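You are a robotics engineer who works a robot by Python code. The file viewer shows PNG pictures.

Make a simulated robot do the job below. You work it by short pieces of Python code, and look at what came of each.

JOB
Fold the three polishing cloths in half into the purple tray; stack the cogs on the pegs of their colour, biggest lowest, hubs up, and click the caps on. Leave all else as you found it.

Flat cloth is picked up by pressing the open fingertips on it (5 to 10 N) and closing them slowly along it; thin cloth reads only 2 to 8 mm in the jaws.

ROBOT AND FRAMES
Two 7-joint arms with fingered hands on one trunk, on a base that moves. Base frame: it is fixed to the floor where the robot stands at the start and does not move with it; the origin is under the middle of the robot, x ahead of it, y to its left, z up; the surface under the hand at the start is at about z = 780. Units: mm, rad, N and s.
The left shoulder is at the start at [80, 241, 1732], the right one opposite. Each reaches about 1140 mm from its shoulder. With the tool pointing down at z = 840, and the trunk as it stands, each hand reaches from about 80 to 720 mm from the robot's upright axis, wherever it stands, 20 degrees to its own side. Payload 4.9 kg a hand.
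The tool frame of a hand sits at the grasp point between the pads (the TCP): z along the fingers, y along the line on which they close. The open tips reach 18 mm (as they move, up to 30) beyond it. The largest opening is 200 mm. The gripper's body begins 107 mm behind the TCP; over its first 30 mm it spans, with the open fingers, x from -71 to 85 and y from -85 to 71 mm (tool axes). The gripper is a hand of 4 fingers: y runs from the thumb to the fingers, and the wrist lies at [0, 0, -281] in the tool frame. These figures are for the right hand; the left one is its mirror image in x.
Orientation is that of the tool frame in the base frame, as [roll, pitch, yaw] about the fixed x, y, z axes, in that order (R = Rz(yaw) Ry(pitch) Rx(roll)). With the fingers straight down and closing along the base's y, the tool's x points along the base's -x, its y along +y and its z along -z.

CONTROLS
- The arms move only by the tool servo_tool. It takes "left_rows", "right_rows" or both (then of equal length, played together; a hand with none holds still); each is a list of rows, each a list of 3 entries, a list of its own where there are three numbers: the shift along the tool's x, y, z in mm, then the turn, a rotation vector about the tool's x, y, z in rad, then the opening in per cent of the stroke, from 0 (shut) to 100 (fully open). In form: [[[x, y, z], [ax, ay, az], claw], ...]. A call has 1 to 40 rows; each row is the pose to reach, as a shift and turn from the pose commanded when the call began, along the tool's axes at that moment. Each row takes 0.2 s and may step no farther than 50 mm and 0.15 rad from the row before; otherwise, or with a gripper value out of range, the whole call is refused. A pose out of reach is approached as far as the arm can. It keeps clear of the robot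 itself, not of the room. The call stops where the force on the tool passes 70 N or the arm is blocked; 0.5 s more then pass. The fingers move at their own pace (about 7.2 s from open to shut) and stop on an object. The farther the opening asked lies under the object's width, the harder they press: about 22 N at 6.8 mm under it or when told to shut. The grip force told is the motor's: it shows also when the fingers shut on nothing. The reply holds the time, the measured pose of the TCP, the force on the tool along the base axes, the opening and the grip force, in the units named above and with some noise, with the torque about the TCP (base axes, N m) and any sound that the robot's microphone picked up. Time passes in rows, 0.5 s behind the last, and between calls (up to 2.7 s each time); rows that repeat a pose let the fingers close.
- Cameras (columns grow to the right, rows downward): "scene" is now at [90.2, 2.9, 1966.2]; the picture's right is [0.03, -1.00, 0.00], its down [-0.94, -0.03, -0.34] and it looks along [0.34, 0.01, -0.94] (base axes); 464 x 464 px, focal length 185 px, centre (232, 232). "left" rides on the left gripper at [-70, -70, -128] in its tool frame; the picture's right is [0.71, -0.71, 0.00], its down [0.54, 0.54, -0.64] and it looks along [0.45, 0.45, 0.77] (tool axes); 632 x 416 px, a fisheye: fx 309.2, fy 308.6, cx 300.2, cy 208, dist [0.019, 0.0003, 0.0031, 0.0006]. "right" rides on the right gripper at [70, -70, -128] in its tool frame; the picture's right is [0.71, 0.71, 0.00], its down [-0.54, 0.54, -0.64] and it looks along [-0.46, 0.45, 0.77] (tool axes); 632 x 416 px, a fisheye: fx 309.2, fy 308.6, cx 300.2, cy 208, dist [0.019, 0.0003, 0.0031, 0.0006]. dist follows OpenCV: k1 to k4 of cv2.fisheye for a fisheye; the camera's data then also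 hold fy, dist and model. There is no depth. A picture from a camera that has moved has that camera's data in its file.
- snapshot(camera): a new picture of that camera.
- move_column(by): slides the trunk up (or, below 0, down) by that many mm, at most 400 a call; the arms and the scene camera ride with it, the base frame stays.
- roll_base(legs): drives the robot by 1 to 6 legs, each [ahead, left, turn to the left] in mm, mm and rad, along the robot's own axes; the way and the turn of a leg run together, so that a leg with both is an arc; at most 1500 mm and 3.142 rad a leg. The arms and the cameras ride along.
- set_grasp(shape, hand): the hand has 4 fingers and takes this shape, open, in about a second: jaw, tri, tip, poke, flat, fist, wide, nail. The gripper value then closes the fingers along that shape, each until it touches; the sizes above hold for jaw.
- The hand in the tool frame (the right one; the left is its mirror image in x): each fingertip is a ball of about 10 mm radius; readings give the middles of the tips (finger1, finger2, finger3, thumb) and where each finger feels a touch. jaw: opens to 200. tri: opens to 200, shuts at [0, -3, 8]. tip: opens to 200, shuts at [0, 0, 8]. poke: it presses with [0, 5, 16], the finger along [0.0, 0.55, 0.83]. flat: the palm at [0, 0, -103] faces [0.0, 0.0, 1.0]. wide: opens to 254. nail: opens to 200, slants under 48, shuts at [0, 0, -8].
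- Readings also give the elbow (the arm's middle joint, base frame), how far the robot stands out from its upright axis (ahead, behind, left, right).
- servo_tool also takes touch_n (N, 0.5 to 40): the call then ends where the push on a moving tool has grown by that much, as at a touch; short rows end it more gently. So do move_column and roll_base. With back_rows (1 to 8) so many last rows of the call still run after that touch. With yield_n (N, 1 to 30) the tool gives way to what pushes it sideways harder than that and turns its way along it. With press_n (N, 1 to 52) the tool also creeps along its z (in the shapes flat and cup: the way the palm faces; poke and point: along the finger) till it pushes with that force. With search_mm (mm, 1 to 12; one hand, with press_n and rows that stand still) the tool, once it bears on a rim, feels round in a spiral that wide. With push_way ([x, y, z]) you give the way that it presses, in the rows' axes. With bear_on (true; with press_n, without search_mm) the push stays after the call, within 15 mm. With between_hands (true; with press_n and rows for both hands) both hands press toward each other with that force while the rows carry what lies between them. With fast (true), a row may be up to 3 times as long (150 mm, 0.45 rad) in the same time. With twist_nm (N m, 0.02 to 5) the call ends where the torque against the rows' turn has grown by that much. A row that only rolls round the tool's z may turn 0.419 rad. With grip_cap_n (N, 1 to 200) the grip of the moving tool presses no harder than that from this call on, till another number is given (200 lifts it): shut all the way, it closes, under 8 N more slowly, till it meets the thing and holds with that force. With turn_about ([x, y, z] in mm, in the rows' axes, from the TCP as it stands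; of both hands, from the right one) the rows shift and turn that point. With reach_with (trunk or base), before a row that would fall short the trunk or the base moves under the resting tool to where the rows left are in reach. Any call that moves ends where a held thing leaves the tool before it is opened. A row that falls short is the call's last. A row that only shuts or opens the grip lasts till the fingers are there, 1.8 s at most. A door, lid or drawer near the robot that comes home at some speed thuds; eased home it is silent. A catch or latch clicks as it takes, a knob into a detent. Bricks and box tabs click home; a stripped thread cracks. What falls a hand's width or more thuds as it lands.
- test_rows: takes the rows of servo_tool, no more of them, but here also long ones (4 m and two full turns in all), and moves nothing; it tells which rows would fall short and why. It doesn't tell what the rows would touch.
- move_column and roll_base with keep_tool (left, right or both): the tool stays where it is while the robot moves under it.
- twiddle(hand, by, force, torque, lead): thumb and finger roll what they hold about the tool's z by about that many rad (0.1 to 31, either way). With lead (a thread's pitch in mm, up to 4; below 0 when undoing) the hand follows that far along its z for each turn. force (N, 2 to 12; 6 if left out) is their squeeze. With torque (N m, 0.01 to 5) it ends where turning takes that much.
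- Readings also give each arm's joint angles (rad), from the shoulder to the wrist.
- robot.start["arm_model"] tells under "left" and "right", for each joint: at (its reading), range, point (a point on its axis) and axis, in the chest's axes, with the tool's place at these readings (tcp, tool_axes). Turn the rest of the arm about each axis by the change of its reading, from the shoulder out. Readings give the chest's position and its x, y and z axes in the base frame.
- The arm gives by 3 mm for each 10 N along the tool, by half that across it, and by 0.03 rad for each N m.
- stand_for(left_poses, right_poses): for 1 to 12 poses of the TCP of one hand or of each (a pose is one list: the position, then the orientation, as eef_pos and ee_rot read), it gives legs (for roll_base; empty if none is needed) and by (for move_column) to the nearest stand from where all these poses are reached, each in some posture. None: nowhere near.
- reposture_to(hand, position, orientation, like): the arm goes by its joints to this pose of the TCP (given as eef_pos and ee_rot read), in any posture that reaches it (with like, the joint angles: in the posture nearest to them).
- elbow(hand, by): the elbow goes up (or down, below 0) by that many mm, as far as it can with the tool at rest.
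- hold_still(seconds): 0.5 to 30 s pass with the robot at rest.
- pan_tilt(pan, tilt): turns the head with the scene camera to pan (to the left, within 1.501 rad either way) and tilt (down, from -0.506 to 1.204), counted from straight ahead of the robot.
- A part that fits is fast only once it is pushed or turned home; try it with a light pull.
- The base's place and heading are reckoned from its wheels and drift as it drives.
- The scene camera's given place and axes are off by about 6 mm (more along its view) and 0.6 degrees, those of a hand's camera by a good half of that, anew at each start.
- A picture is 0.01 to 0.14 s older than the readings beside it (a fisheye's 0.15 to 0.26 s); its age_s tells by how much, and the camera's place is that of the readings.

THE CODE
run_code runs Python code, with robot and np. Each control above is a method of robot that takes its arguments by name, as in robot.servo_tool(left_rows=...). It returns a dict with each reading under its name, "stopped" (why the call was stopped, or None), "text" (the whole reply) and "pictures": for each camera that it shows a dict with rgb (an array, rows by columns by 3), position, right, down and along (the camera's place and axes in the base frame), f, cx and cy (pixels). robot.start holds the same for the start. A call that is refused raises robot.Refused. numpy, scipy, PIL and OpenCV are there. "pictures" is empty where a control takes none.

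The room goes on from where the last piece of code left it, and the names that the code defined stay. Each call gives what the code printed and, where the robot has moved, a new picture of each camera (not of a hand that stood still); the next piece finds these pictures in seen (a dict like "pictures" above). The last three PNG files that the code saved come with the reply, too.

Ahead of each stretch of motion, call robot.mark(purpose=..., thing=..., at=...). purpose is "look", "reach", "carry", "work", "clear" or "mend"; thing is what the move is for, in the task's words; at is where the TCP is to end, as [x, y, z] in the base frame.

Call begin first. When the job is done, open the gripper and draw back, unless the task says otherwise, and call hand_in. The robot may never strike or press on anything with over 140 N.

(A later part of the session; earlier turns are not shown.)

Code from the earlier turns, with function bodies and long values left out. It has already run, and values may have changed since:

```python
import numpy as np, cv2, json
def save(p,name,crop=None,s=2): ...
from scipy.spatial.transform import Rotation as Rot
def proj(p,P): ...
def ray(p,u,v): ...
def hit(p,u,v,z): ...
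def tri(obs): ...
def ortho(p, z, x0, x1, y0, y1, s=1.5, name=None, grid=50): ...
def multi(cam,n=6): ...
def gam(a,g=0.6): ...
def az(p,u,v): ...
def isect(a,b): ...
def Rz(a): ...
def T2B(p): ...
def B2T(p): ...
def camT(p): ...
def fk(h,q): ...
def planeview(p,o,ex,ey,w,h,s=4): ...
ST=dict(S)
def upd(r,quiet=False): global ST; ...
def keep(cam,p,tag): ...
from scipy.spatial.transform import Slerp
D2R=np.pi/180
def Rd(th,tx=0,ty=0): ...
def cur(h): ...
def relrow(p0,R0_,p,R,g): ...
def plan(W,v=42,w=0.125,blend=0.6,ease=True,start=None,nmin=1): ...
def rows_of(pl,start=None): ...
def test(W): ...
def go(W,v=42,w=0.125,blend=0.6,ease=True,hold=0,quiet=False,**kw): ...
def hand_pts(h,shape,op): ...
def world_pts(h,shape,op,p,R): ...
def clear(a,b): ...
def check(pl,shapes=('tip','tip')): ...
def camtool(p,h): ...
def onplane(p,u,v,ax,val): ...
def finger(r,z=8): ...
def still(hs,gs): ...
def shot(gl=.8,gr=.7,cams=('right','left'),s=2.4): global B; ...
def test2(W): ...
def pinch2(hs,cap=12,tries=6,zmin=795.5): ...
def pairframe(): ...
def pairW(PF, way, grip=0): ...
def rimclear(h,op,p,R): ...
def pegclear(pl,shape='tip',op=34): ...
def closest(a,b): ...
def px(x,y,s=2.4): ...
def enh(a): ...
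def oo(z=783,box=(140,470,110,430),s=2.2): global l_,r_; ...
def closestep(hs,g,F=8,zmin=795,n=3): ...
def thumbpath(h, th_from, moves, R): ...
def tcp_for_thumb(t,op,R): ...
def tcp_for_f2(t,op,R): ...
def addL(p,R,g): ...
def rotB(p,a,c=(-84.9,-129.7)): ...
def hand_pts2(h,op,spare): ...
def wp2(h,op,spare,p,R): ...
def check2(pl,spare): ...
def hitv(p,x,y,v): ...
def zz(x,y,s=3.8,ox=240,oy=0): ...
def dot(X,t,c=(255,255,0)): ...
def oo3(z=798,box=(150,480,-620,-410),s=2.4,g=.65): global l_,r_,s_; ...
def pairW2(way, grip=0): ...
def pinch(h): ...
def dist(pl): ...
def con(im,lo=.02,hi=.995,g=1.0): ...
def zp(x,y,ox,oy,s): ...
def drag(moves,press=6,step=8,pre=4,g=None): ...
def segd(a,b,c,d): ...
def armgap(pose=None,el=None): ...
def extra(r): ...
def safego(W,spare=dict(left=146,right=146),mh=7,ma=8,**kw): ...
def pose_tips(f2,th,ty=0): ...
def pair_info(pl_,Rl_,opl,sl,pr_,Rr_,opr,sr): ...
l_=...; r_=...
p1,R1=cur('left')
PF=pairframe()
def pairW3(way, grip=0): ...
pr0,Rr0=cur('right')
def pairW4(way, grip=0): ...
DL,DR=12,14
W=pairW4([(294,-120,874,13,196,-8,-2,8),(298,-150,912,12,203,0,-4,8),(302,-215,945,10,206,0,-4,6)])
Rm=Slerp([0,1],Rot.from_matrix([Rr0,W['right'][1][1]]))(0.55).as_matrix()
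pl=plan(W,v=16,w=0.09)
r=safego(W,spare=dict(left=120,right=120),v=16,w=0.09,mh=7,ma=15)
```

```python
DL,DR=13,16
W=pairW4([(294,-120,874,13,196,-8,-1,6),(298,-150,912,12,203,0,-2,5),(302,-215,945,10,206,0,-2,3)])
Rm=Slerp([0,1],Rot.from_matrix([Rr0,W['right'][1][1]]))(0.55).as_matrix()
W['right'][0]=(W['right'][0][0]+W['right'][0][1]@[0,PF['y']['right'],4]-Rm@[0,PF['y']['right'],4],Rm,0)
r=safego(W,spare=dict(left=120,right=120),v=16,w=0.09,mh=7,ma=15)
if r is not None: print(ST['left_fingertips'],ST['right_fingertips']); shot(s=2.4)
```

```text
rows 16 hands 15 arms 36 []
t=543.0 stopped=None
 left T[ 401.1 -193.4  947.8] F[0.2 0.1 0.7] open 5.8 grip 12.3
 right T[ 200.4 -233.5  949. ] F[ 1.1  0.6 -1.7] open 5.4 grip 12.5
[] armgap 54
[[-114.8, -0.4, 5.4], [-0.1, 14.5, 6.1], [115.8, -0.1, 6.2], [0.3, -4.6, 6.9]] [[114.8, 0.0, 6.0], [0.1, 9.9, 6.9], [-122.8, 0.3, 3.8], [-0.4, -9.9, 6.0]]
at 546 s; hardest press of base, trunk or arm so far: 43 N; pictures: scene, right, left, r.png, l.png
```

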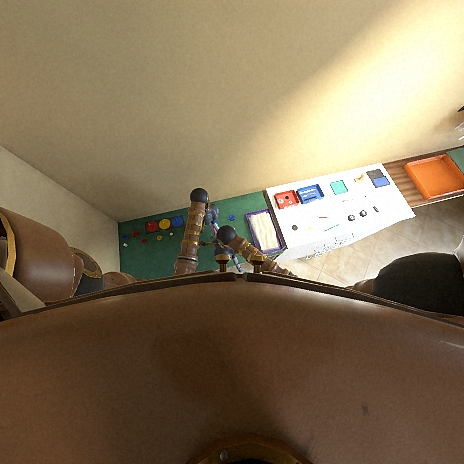

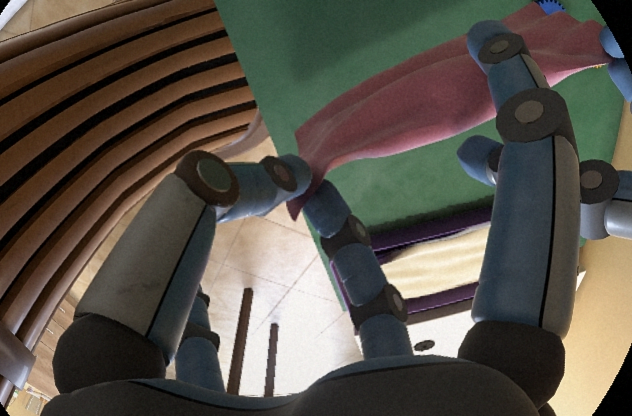

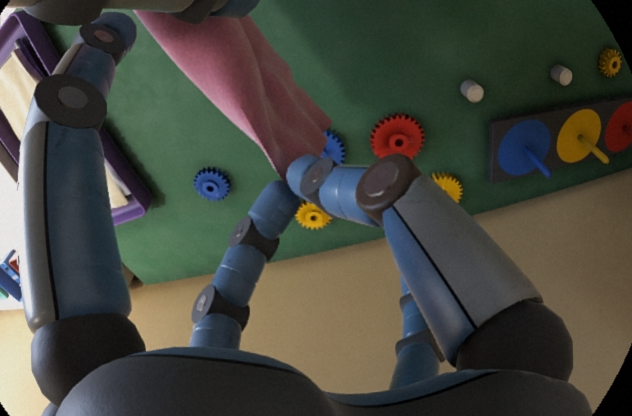

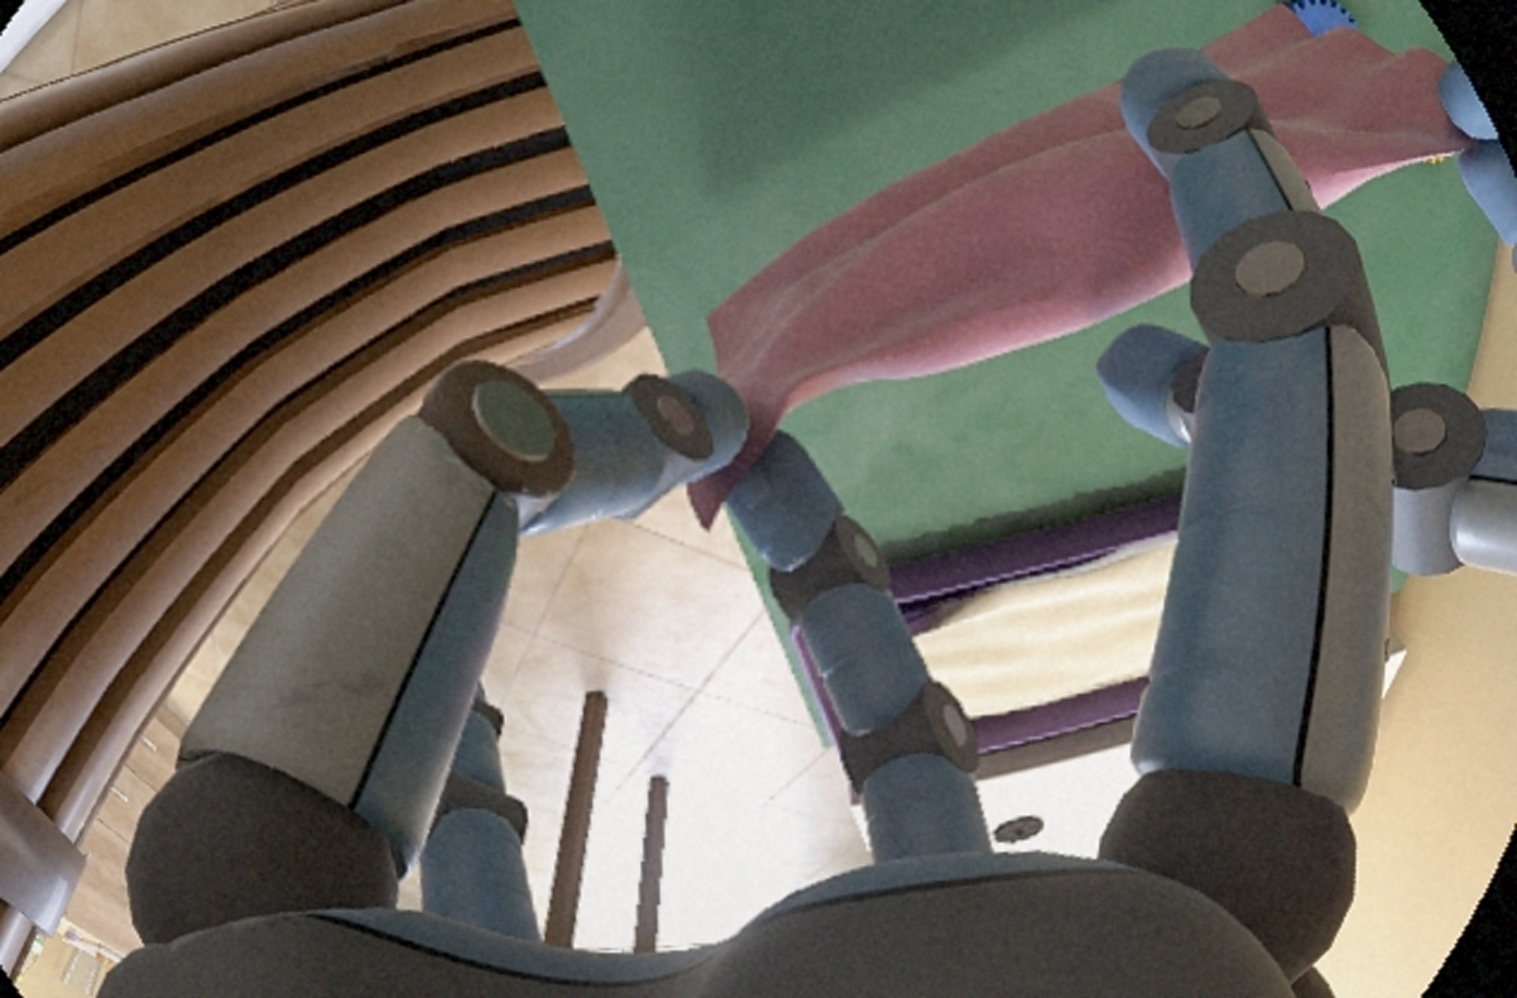

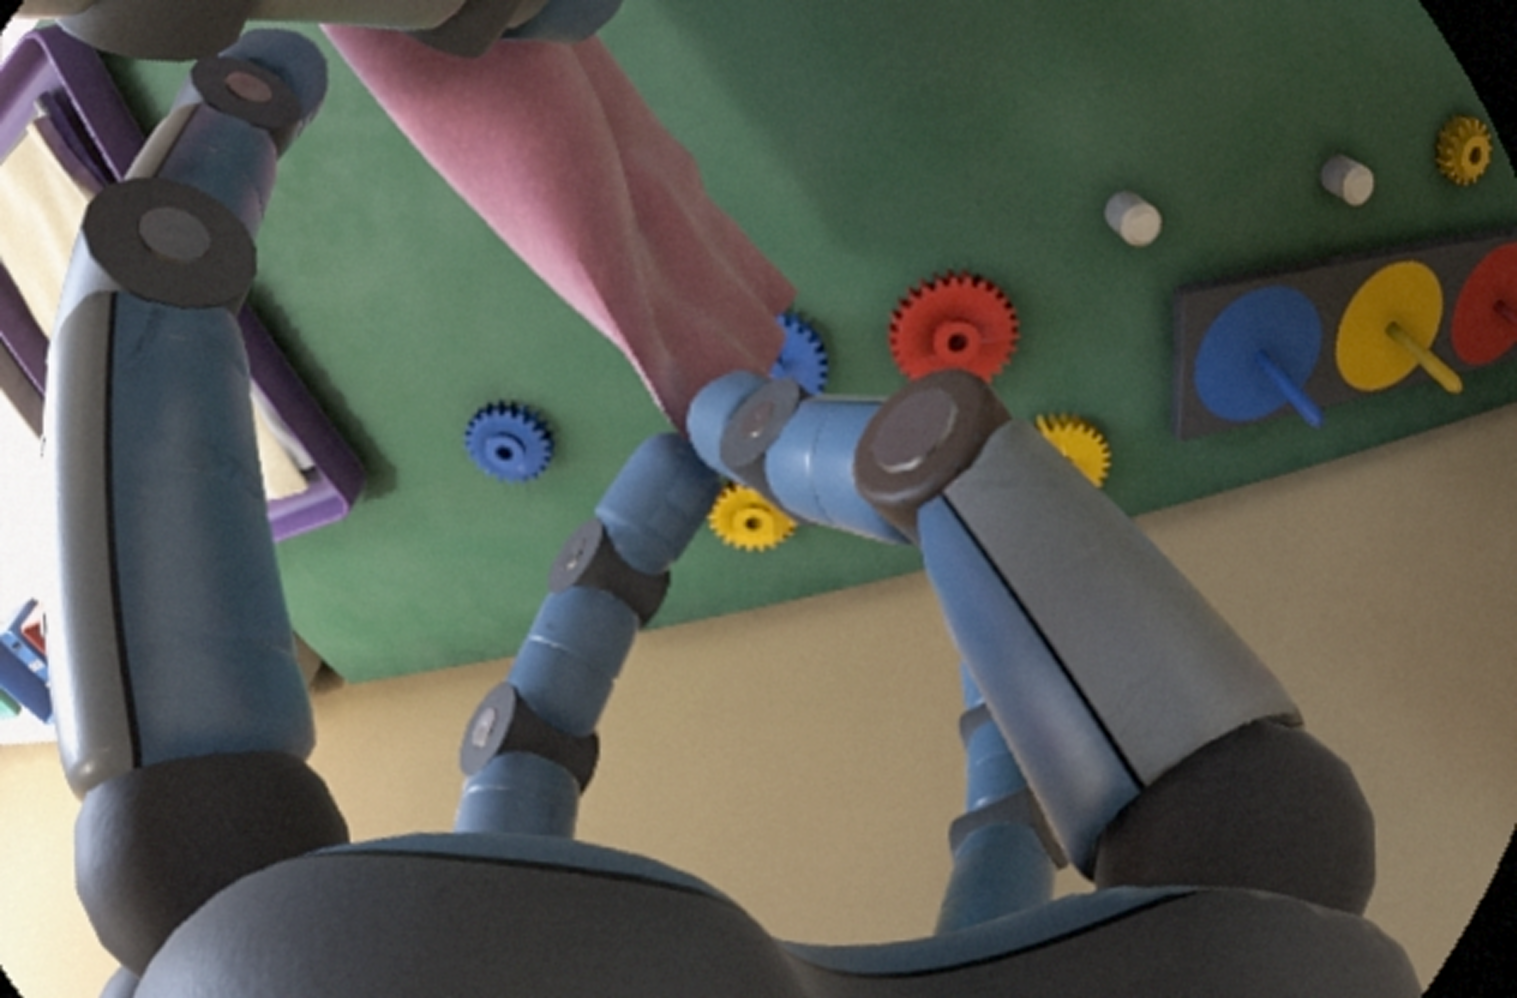

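```python
print(ST.keys())
shot()
s=robot.snapshot(camera='scene')
from PIL import Image
Image.fromarray(s['pictures']['scene']['rgb']).resize((1392,1392),Image.LANCZOS).save('s.png')
```

```text
dict_keys(['stopped', 'text', 'time_s', 'left_eef_pos', 'left_ee_rot', 'left_ft_force', 'left_ft_torque', 'left_opening', 'left_gripper_force', 'left_shape', 'left_fingertips', 'left_joint angles', 'left_elbow', 'right_eef_pos', 'right_ee_rot', 'right_ft_force', 'right_ft_torque', 'right_opening', 'right_gripper_force', 'right_shape', 'right_fingertips', 'right_joint angles', 'right_elbow', 'trunk travel left (down, up)', 'robot x, y, heading', 'stands out', 'chest position', 'chest axes', 'head pan, tilt', 'pictures', 'arm_model', "left joints allow a turn about the tool's z of", "right joints allow a turn about the tool's z of", 'left_mean force', 'right_mean force', 'left_touch', 'stopped in row 11 (left hand)', 'stopped in row 2 (left hand)', 'stopped in row 3 (left hand)', 'stopped in row 1 (left hand)', 'stopped in row 5 (left hand)', 'stopped in row 6 (left hand)', 'stopped in row 4 (right hand)', 'stopped in row 7 (right hand)', 'right_touch', 'stopped in row 4 (left hand)', 'the left forearm leant on something, up to 9 N', 'the left forearm leant on something, up to 14 N', 'the left forearm leant on something, up to 36 N', 'hardest press of base, trunk or arm so far', 'left hand out of reach, approached as far as the arm can', 'the left forearm leant on something, up to 44 N', 'taken', 'stopped in row 3 (right hand)'])
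at 553 s; hardest press of base, trunk or arm so far: 43 N; pictures: r.png, l.png, s.png
```

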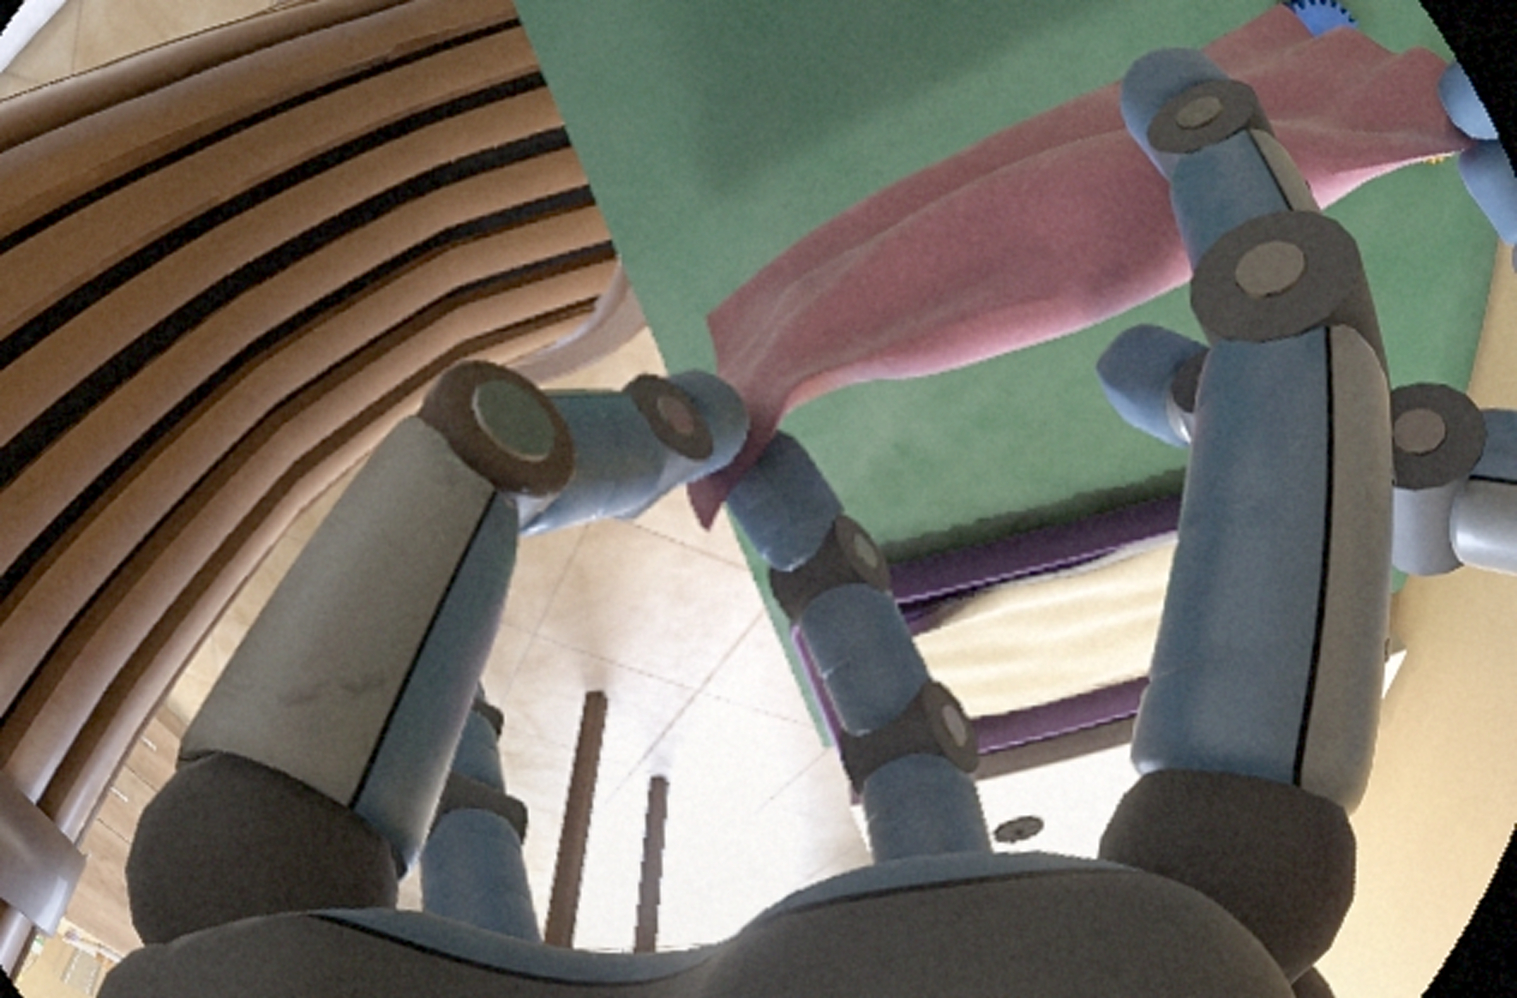

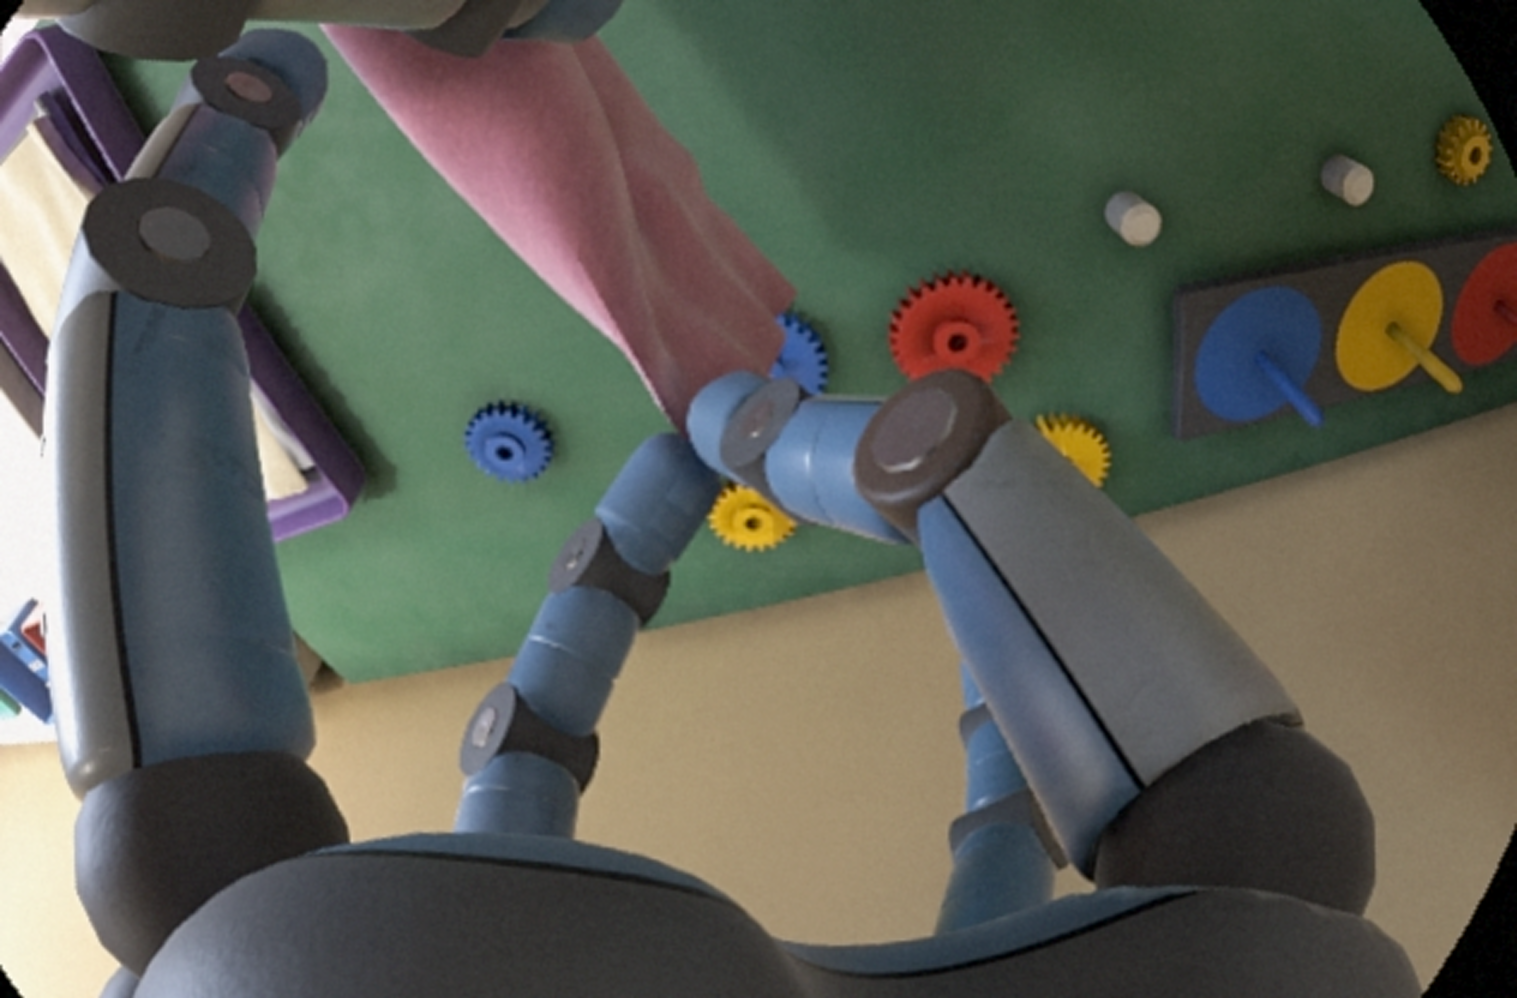

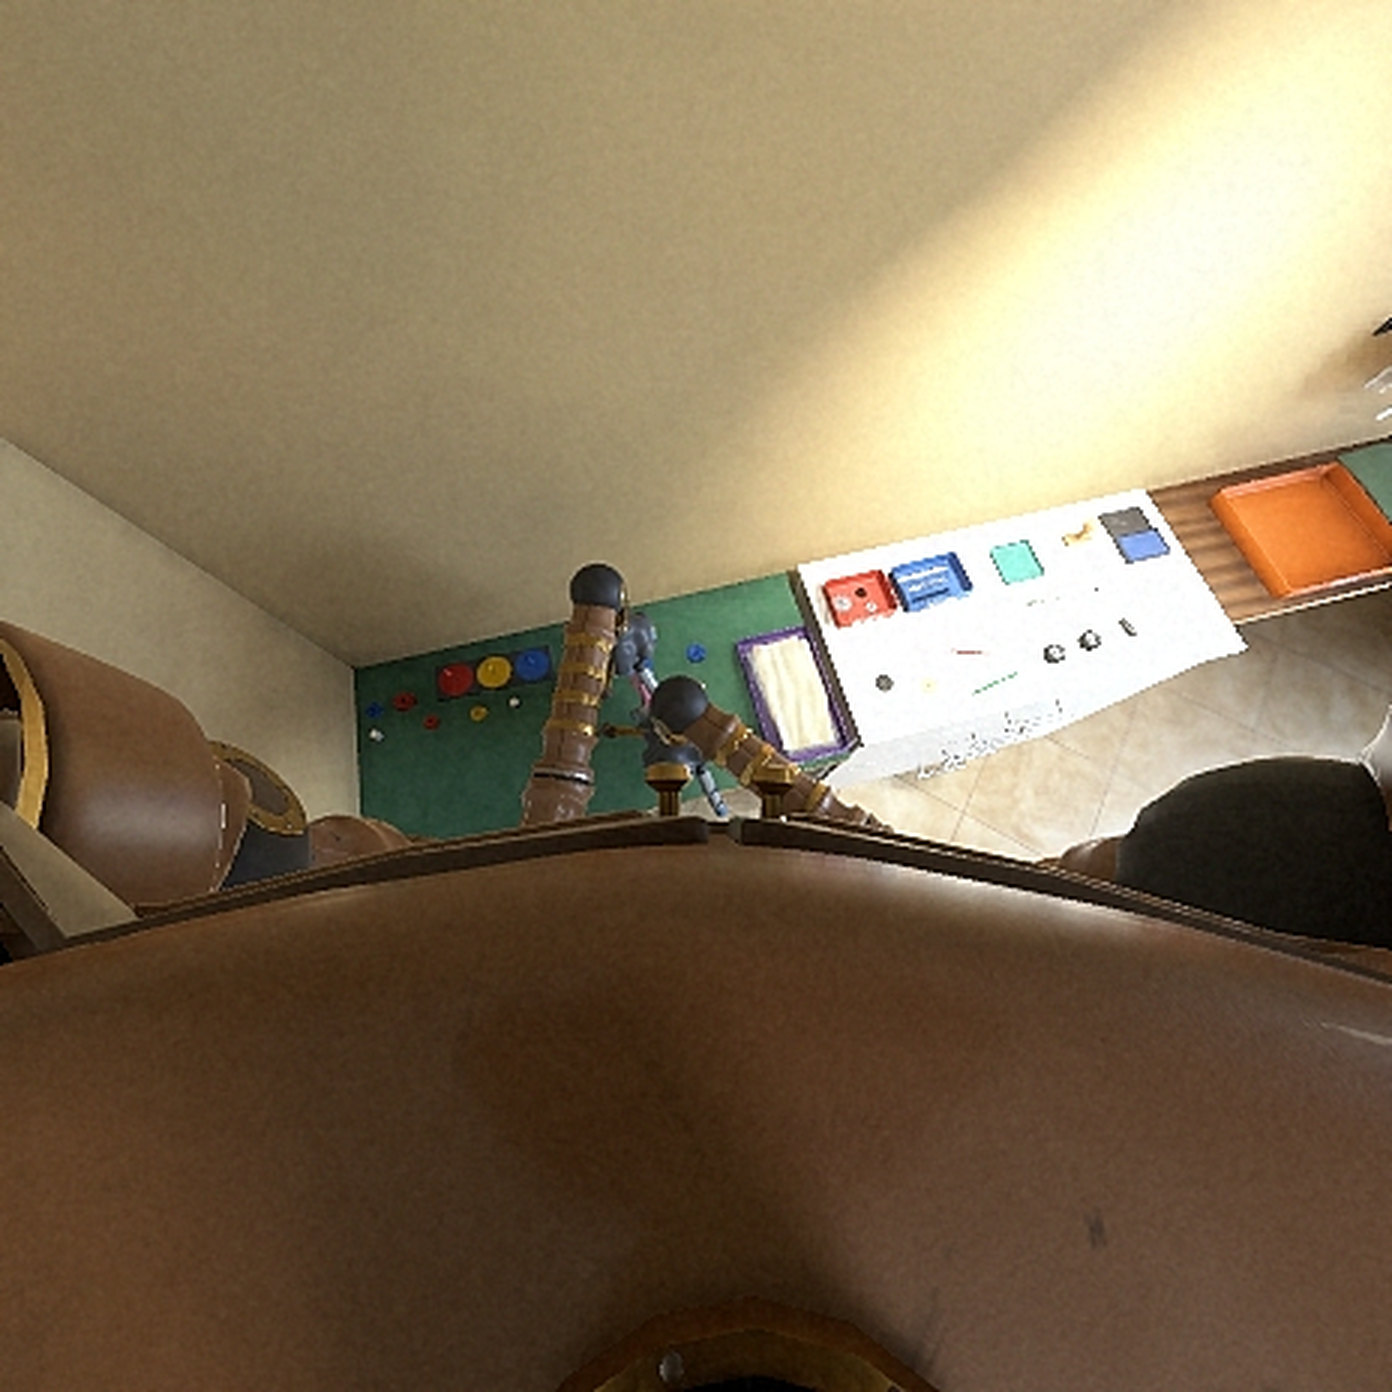

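```python
LAY=[(320,-592,958),(320,-584,924),(320,-552,897),(319,-519,869),(318,-496,846),(318,-481,832)]
for dz in (0,50,90,130,160):
    way=[(310,-330,960+dz*.4,4,206,0,-2,3),(318,-500,962+dz*.9,0,206,0,-2,3)]+[(u,v,z+dz,0,208,0,-2,3) for u,v,z in LAY]
    pl=plan(pairW4(way),v=42)
    t=robot.test_rows(**rows_of(pl))['text']
    print(dz,len(pl['left']),t[:700].replace('\n',' | '))
    print('hands',check2(pl,dict(left=120,right=120)))
```

```text
0 15 every row is in reach | left fingertips at the last pose, as now bent (base frame): [[437.0, -394.0, 833.0], [545.0, -351.0, 830.0], [639.0, -281.0, 826.0], [536.0, -334.0, 828.0]] | right fingertips at the last pose, as now bent (base frame): [[438.0, -340.0, 833.0], [346.0, -410.0, 829.0], [236.0, -467.0, 830.0], [336.0, -394.0, 831.0]]
hands [19, 18, 18, 18, 18, 18, 18, 18, 19, 19, 19, 19, 19, 19, 19]
50 15 every row is in reach | left fingertips at the last pose, as now bent (base frame): [[437.0, -394.0, 883.0], [545.0, -351.0, 880.0], [639.0, -282.0, 876.0], [536.0, -335.0, 878.0]] | right fingertips at the last pose, as now bent (base frame): [[438.0, -340.0, 883.0], [346.0, -410.0, 879.0], [236.0, -467.0, 880.0], [335.0, -394.0, 881.0]]
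hands [19, 18, 18, 18, 18, 18, 18, 18, 19, 19, 19, 19, 19, 19, 19]
90 16 every row is in reach | left fingertips at the last pose, as now bent (base frame): [[437.0, -394.0, 923.0], [545.0, -352.0, 920.0], [639.0, -282.0, 916.0], [535.0, -335.0, 918.0]] | right fingertips at the last pose, as now bent (base frame): [[437.0, -341.0, 923.0], [345.0, -410.0, 919.0], [236.0, -467.0, 920.0], [335.0, -394.0, 921.0]]
hands [19, 18, 18, 18, 18, 18, 18, 18, 18, 19, 19, 19, 19, 19, 19, 19]
130 16 every row is in reach | left fingertips at the last pose, as now bent (base frame): [[437.0, -395.0, 963.0], [545.0, -352.0, 960.0], [639.0, -282.0, 956.0], [535.0, -335.0, 958.0]] | right fingertips at the last pose, as now bent (base frame): [[437.0, -341.0, 963.0], [345.0, -410.0, 959.0], [236.0, -467.0, 960.0], [335.0, -394.0, 961.0]]
hands [19, 18, 18, 18, 18, 18, 18, 18, 18, 19, 19, 19, 19, 19, 19, 19]
160 16 every row is in reach | left fingertips at the last pose, as now bent (base frame): [[437.0, -395.0, 993.0], [545.0, -352.0, 990.0], [639.0, -282.0, 986.0], [535.0, -335.0, 988.0]] | right fingertips at the last pose, as now bent (base frame): [[437.0, -341.0, 993.0], [345.0, -410.0, 989.0], [235.0, -467.0, 990.0], [335.0, -394.0, 991.0]]
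hands [19, 18, 18, 18, 18, 18, 18, 18, 18, 19, 19, 19, 19, 19, 19, 19]
at 558 s; hardest press of base, trunk or arm so far: 43 N; pictures: scene
```

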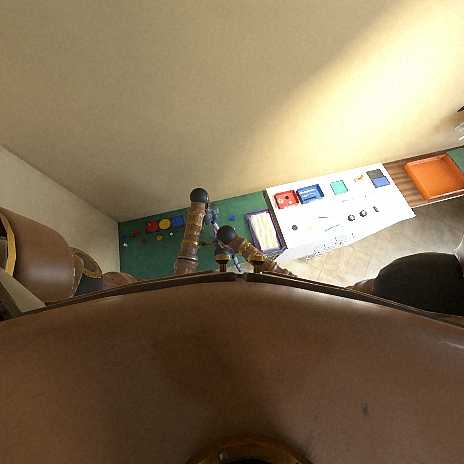

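```python
robot.mark(purpose='carry',thing='pink polishing cloth',at=T2B(np.array([425,-590,964.])).tolist())
way=[(308,-300,990,5,206,0,-2,3),(318,-480,1050,0,207,0,-2,3),(318,-590,1062,0,208,0,-2,3)]
r=safego(pairW4(way),spare=dict(left=120,right=120),mh=7,ma=15,v=28,w=0.05)
if r is not None:
    print(pinch('left'),pinch('right'),ST['chest position'])
    if ST['left_opening']<8 and ST['right_opening']<8:
        upd(robot.move_column(by=-100)); print(pinch('left'),pinch('right'),ST['chest position'],armgap())
shot()
```

```text
rows 17 hands 18 arms 56 []
t=563.5 stopped=None
 left T[ 420.  -586.6 1063.9] F[-0.7  0.2  1.5] open 5.8 grip 11.9
 right T[ 212.1 -591.3 1066.3] F[ 1.1 -0.3 -1.5] open 5.4 grip 11.6
[] armgap 125
[ 421.03872617 -591.52866173 1060.06008226] [ 212.15210193 -591.15361711 1062.30122457] [-56.2, -219.5, 1700.6]
t=565.7 stopped=None
 left T[ 420.1 -584.9  964.8] F[ 0.4 -0.   1.9] open 5.8 grip 11.7
 right T[ 212.5 -591.2  967.1] F[ 1.2 -1.  -0.1] open 5.4 grip 12.2
[ 421.12214534 -589.87699721  960.95985947] [ 212.5039288  -591.04386035  963.10138454] [-56.6, -218.9, 1600.5] 126
at 568 s; hardest press of base, trunk or arm so far: 43 N; pictures: scene, right, left, r.png, l.png
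```

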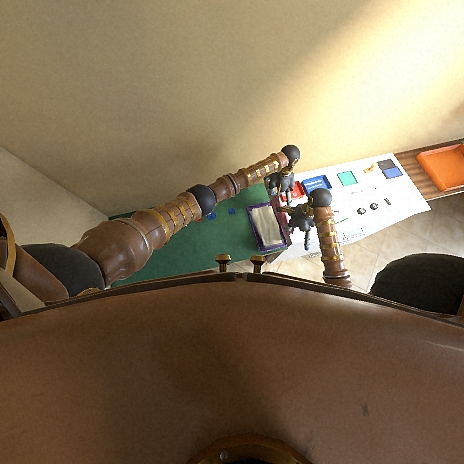

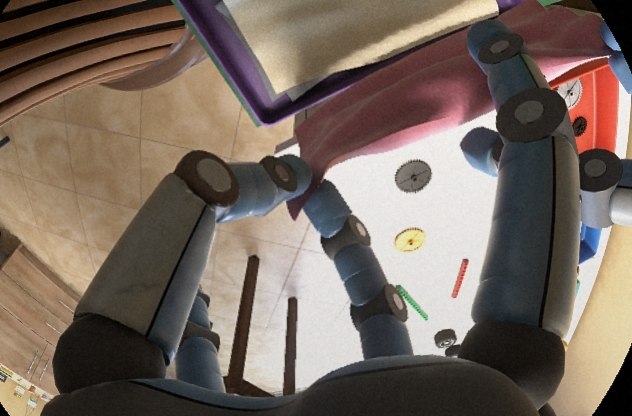

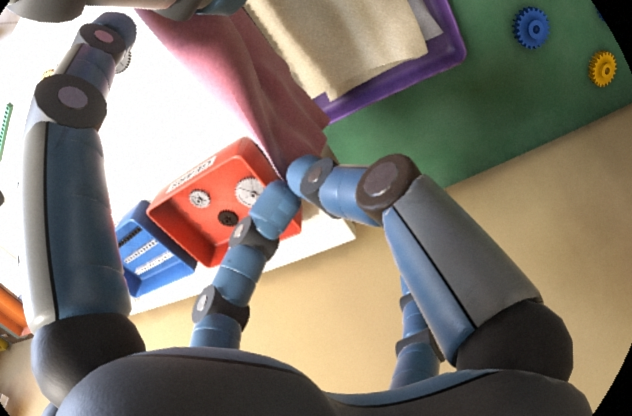

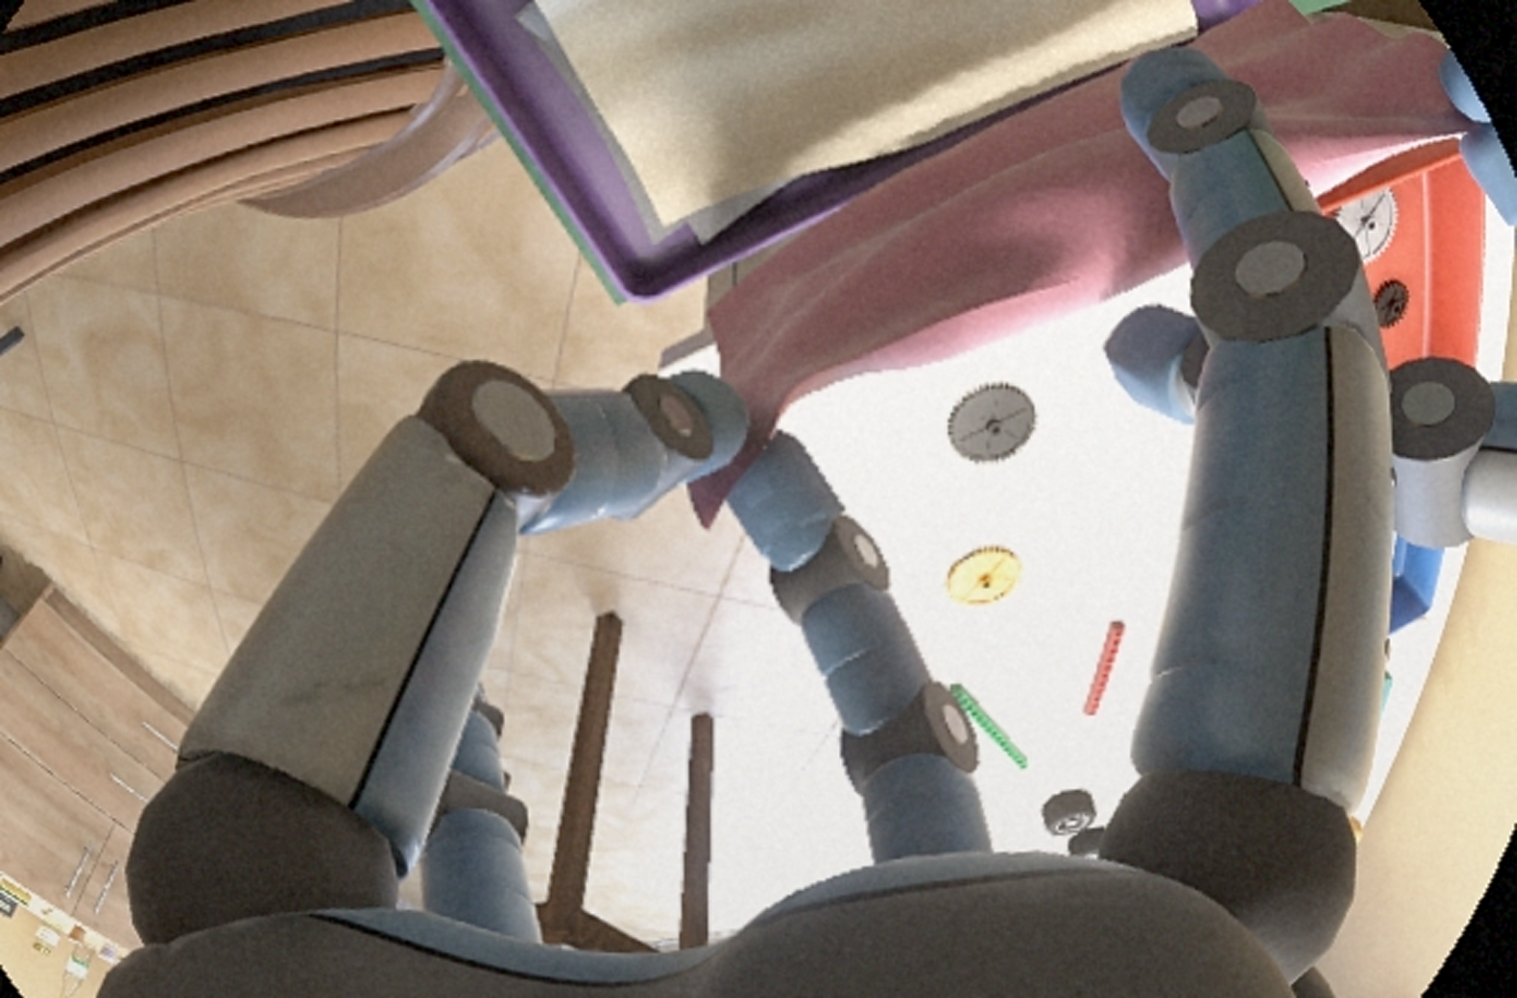

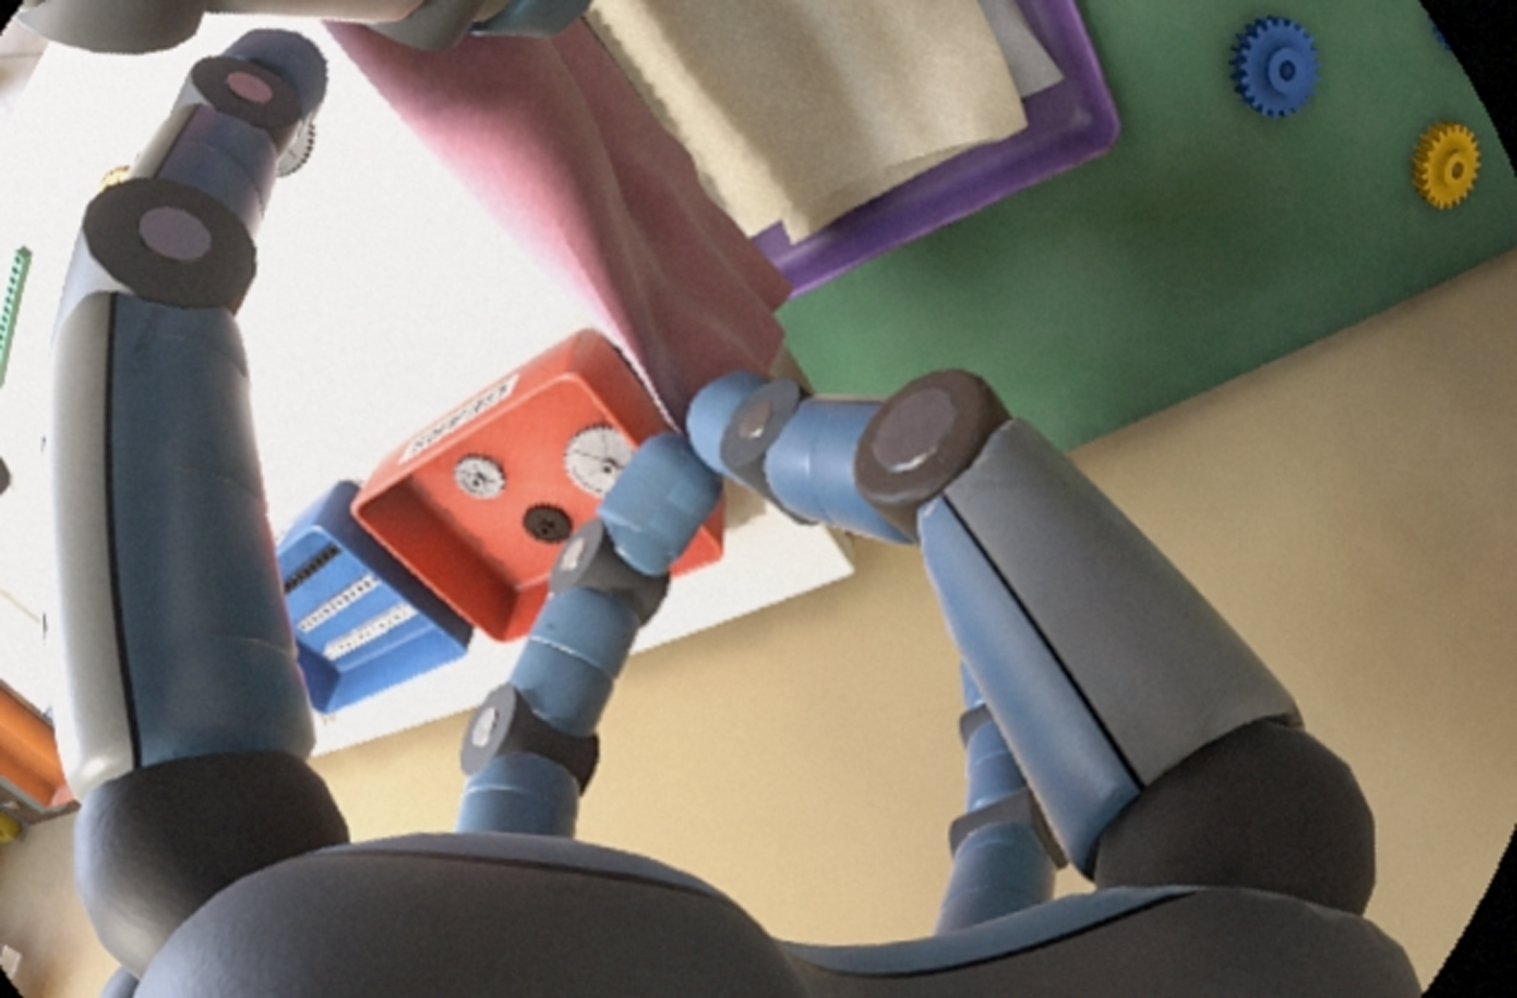

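```python
oo3(817,(130,500,-660,-400),2.0)
keep('right',r_,'pinkhang');keep('left',l_,'pinkhang')
# far corner of +v flap
for nm,a,b in (('corner',(795,295),(1287,2)),('step',(782,325),(1345,14))):
    print(nm,tri([(l_,a[0]/2.4,a[1]/2.4),(r_,b[0]/2.4,b[1]/2.4)]))
save(gam(r_['rgb'],.7),'r.png',(430,0,632,130),7)
save(gam(l_['rgb'],.7),'l.png',(120,0,360,200),6)
for z in (830,840,850,860): print(z,hit(r_,707/2.4,315/2.4,z).round(),hit(l_,795/2.4,295/2.4,z).round())
```

```text
corner (array([ 430.89365449, -569.61964664,  870.62481891]), [1.2212084198117978, 1.2212084198119106])
step (array([ 419.73783914, -568.26878804,  912.47141878]), [0.2141928385645334, 0.21419283856443572])
830 [ 194. -606.  830.] [ 448. -576.  830.]
840 [ 196. -602.  840.] [ 444. -574.  840.]
850 [ 199. -599.  850.] [ 440. -572.  850.]
860 [ 201. -596.  860.] [ 435. -570.  860.]
at 581 s; hardest press of base, trunk or arm so far: 43 N; pictures: o.png, r.png, l.png
```

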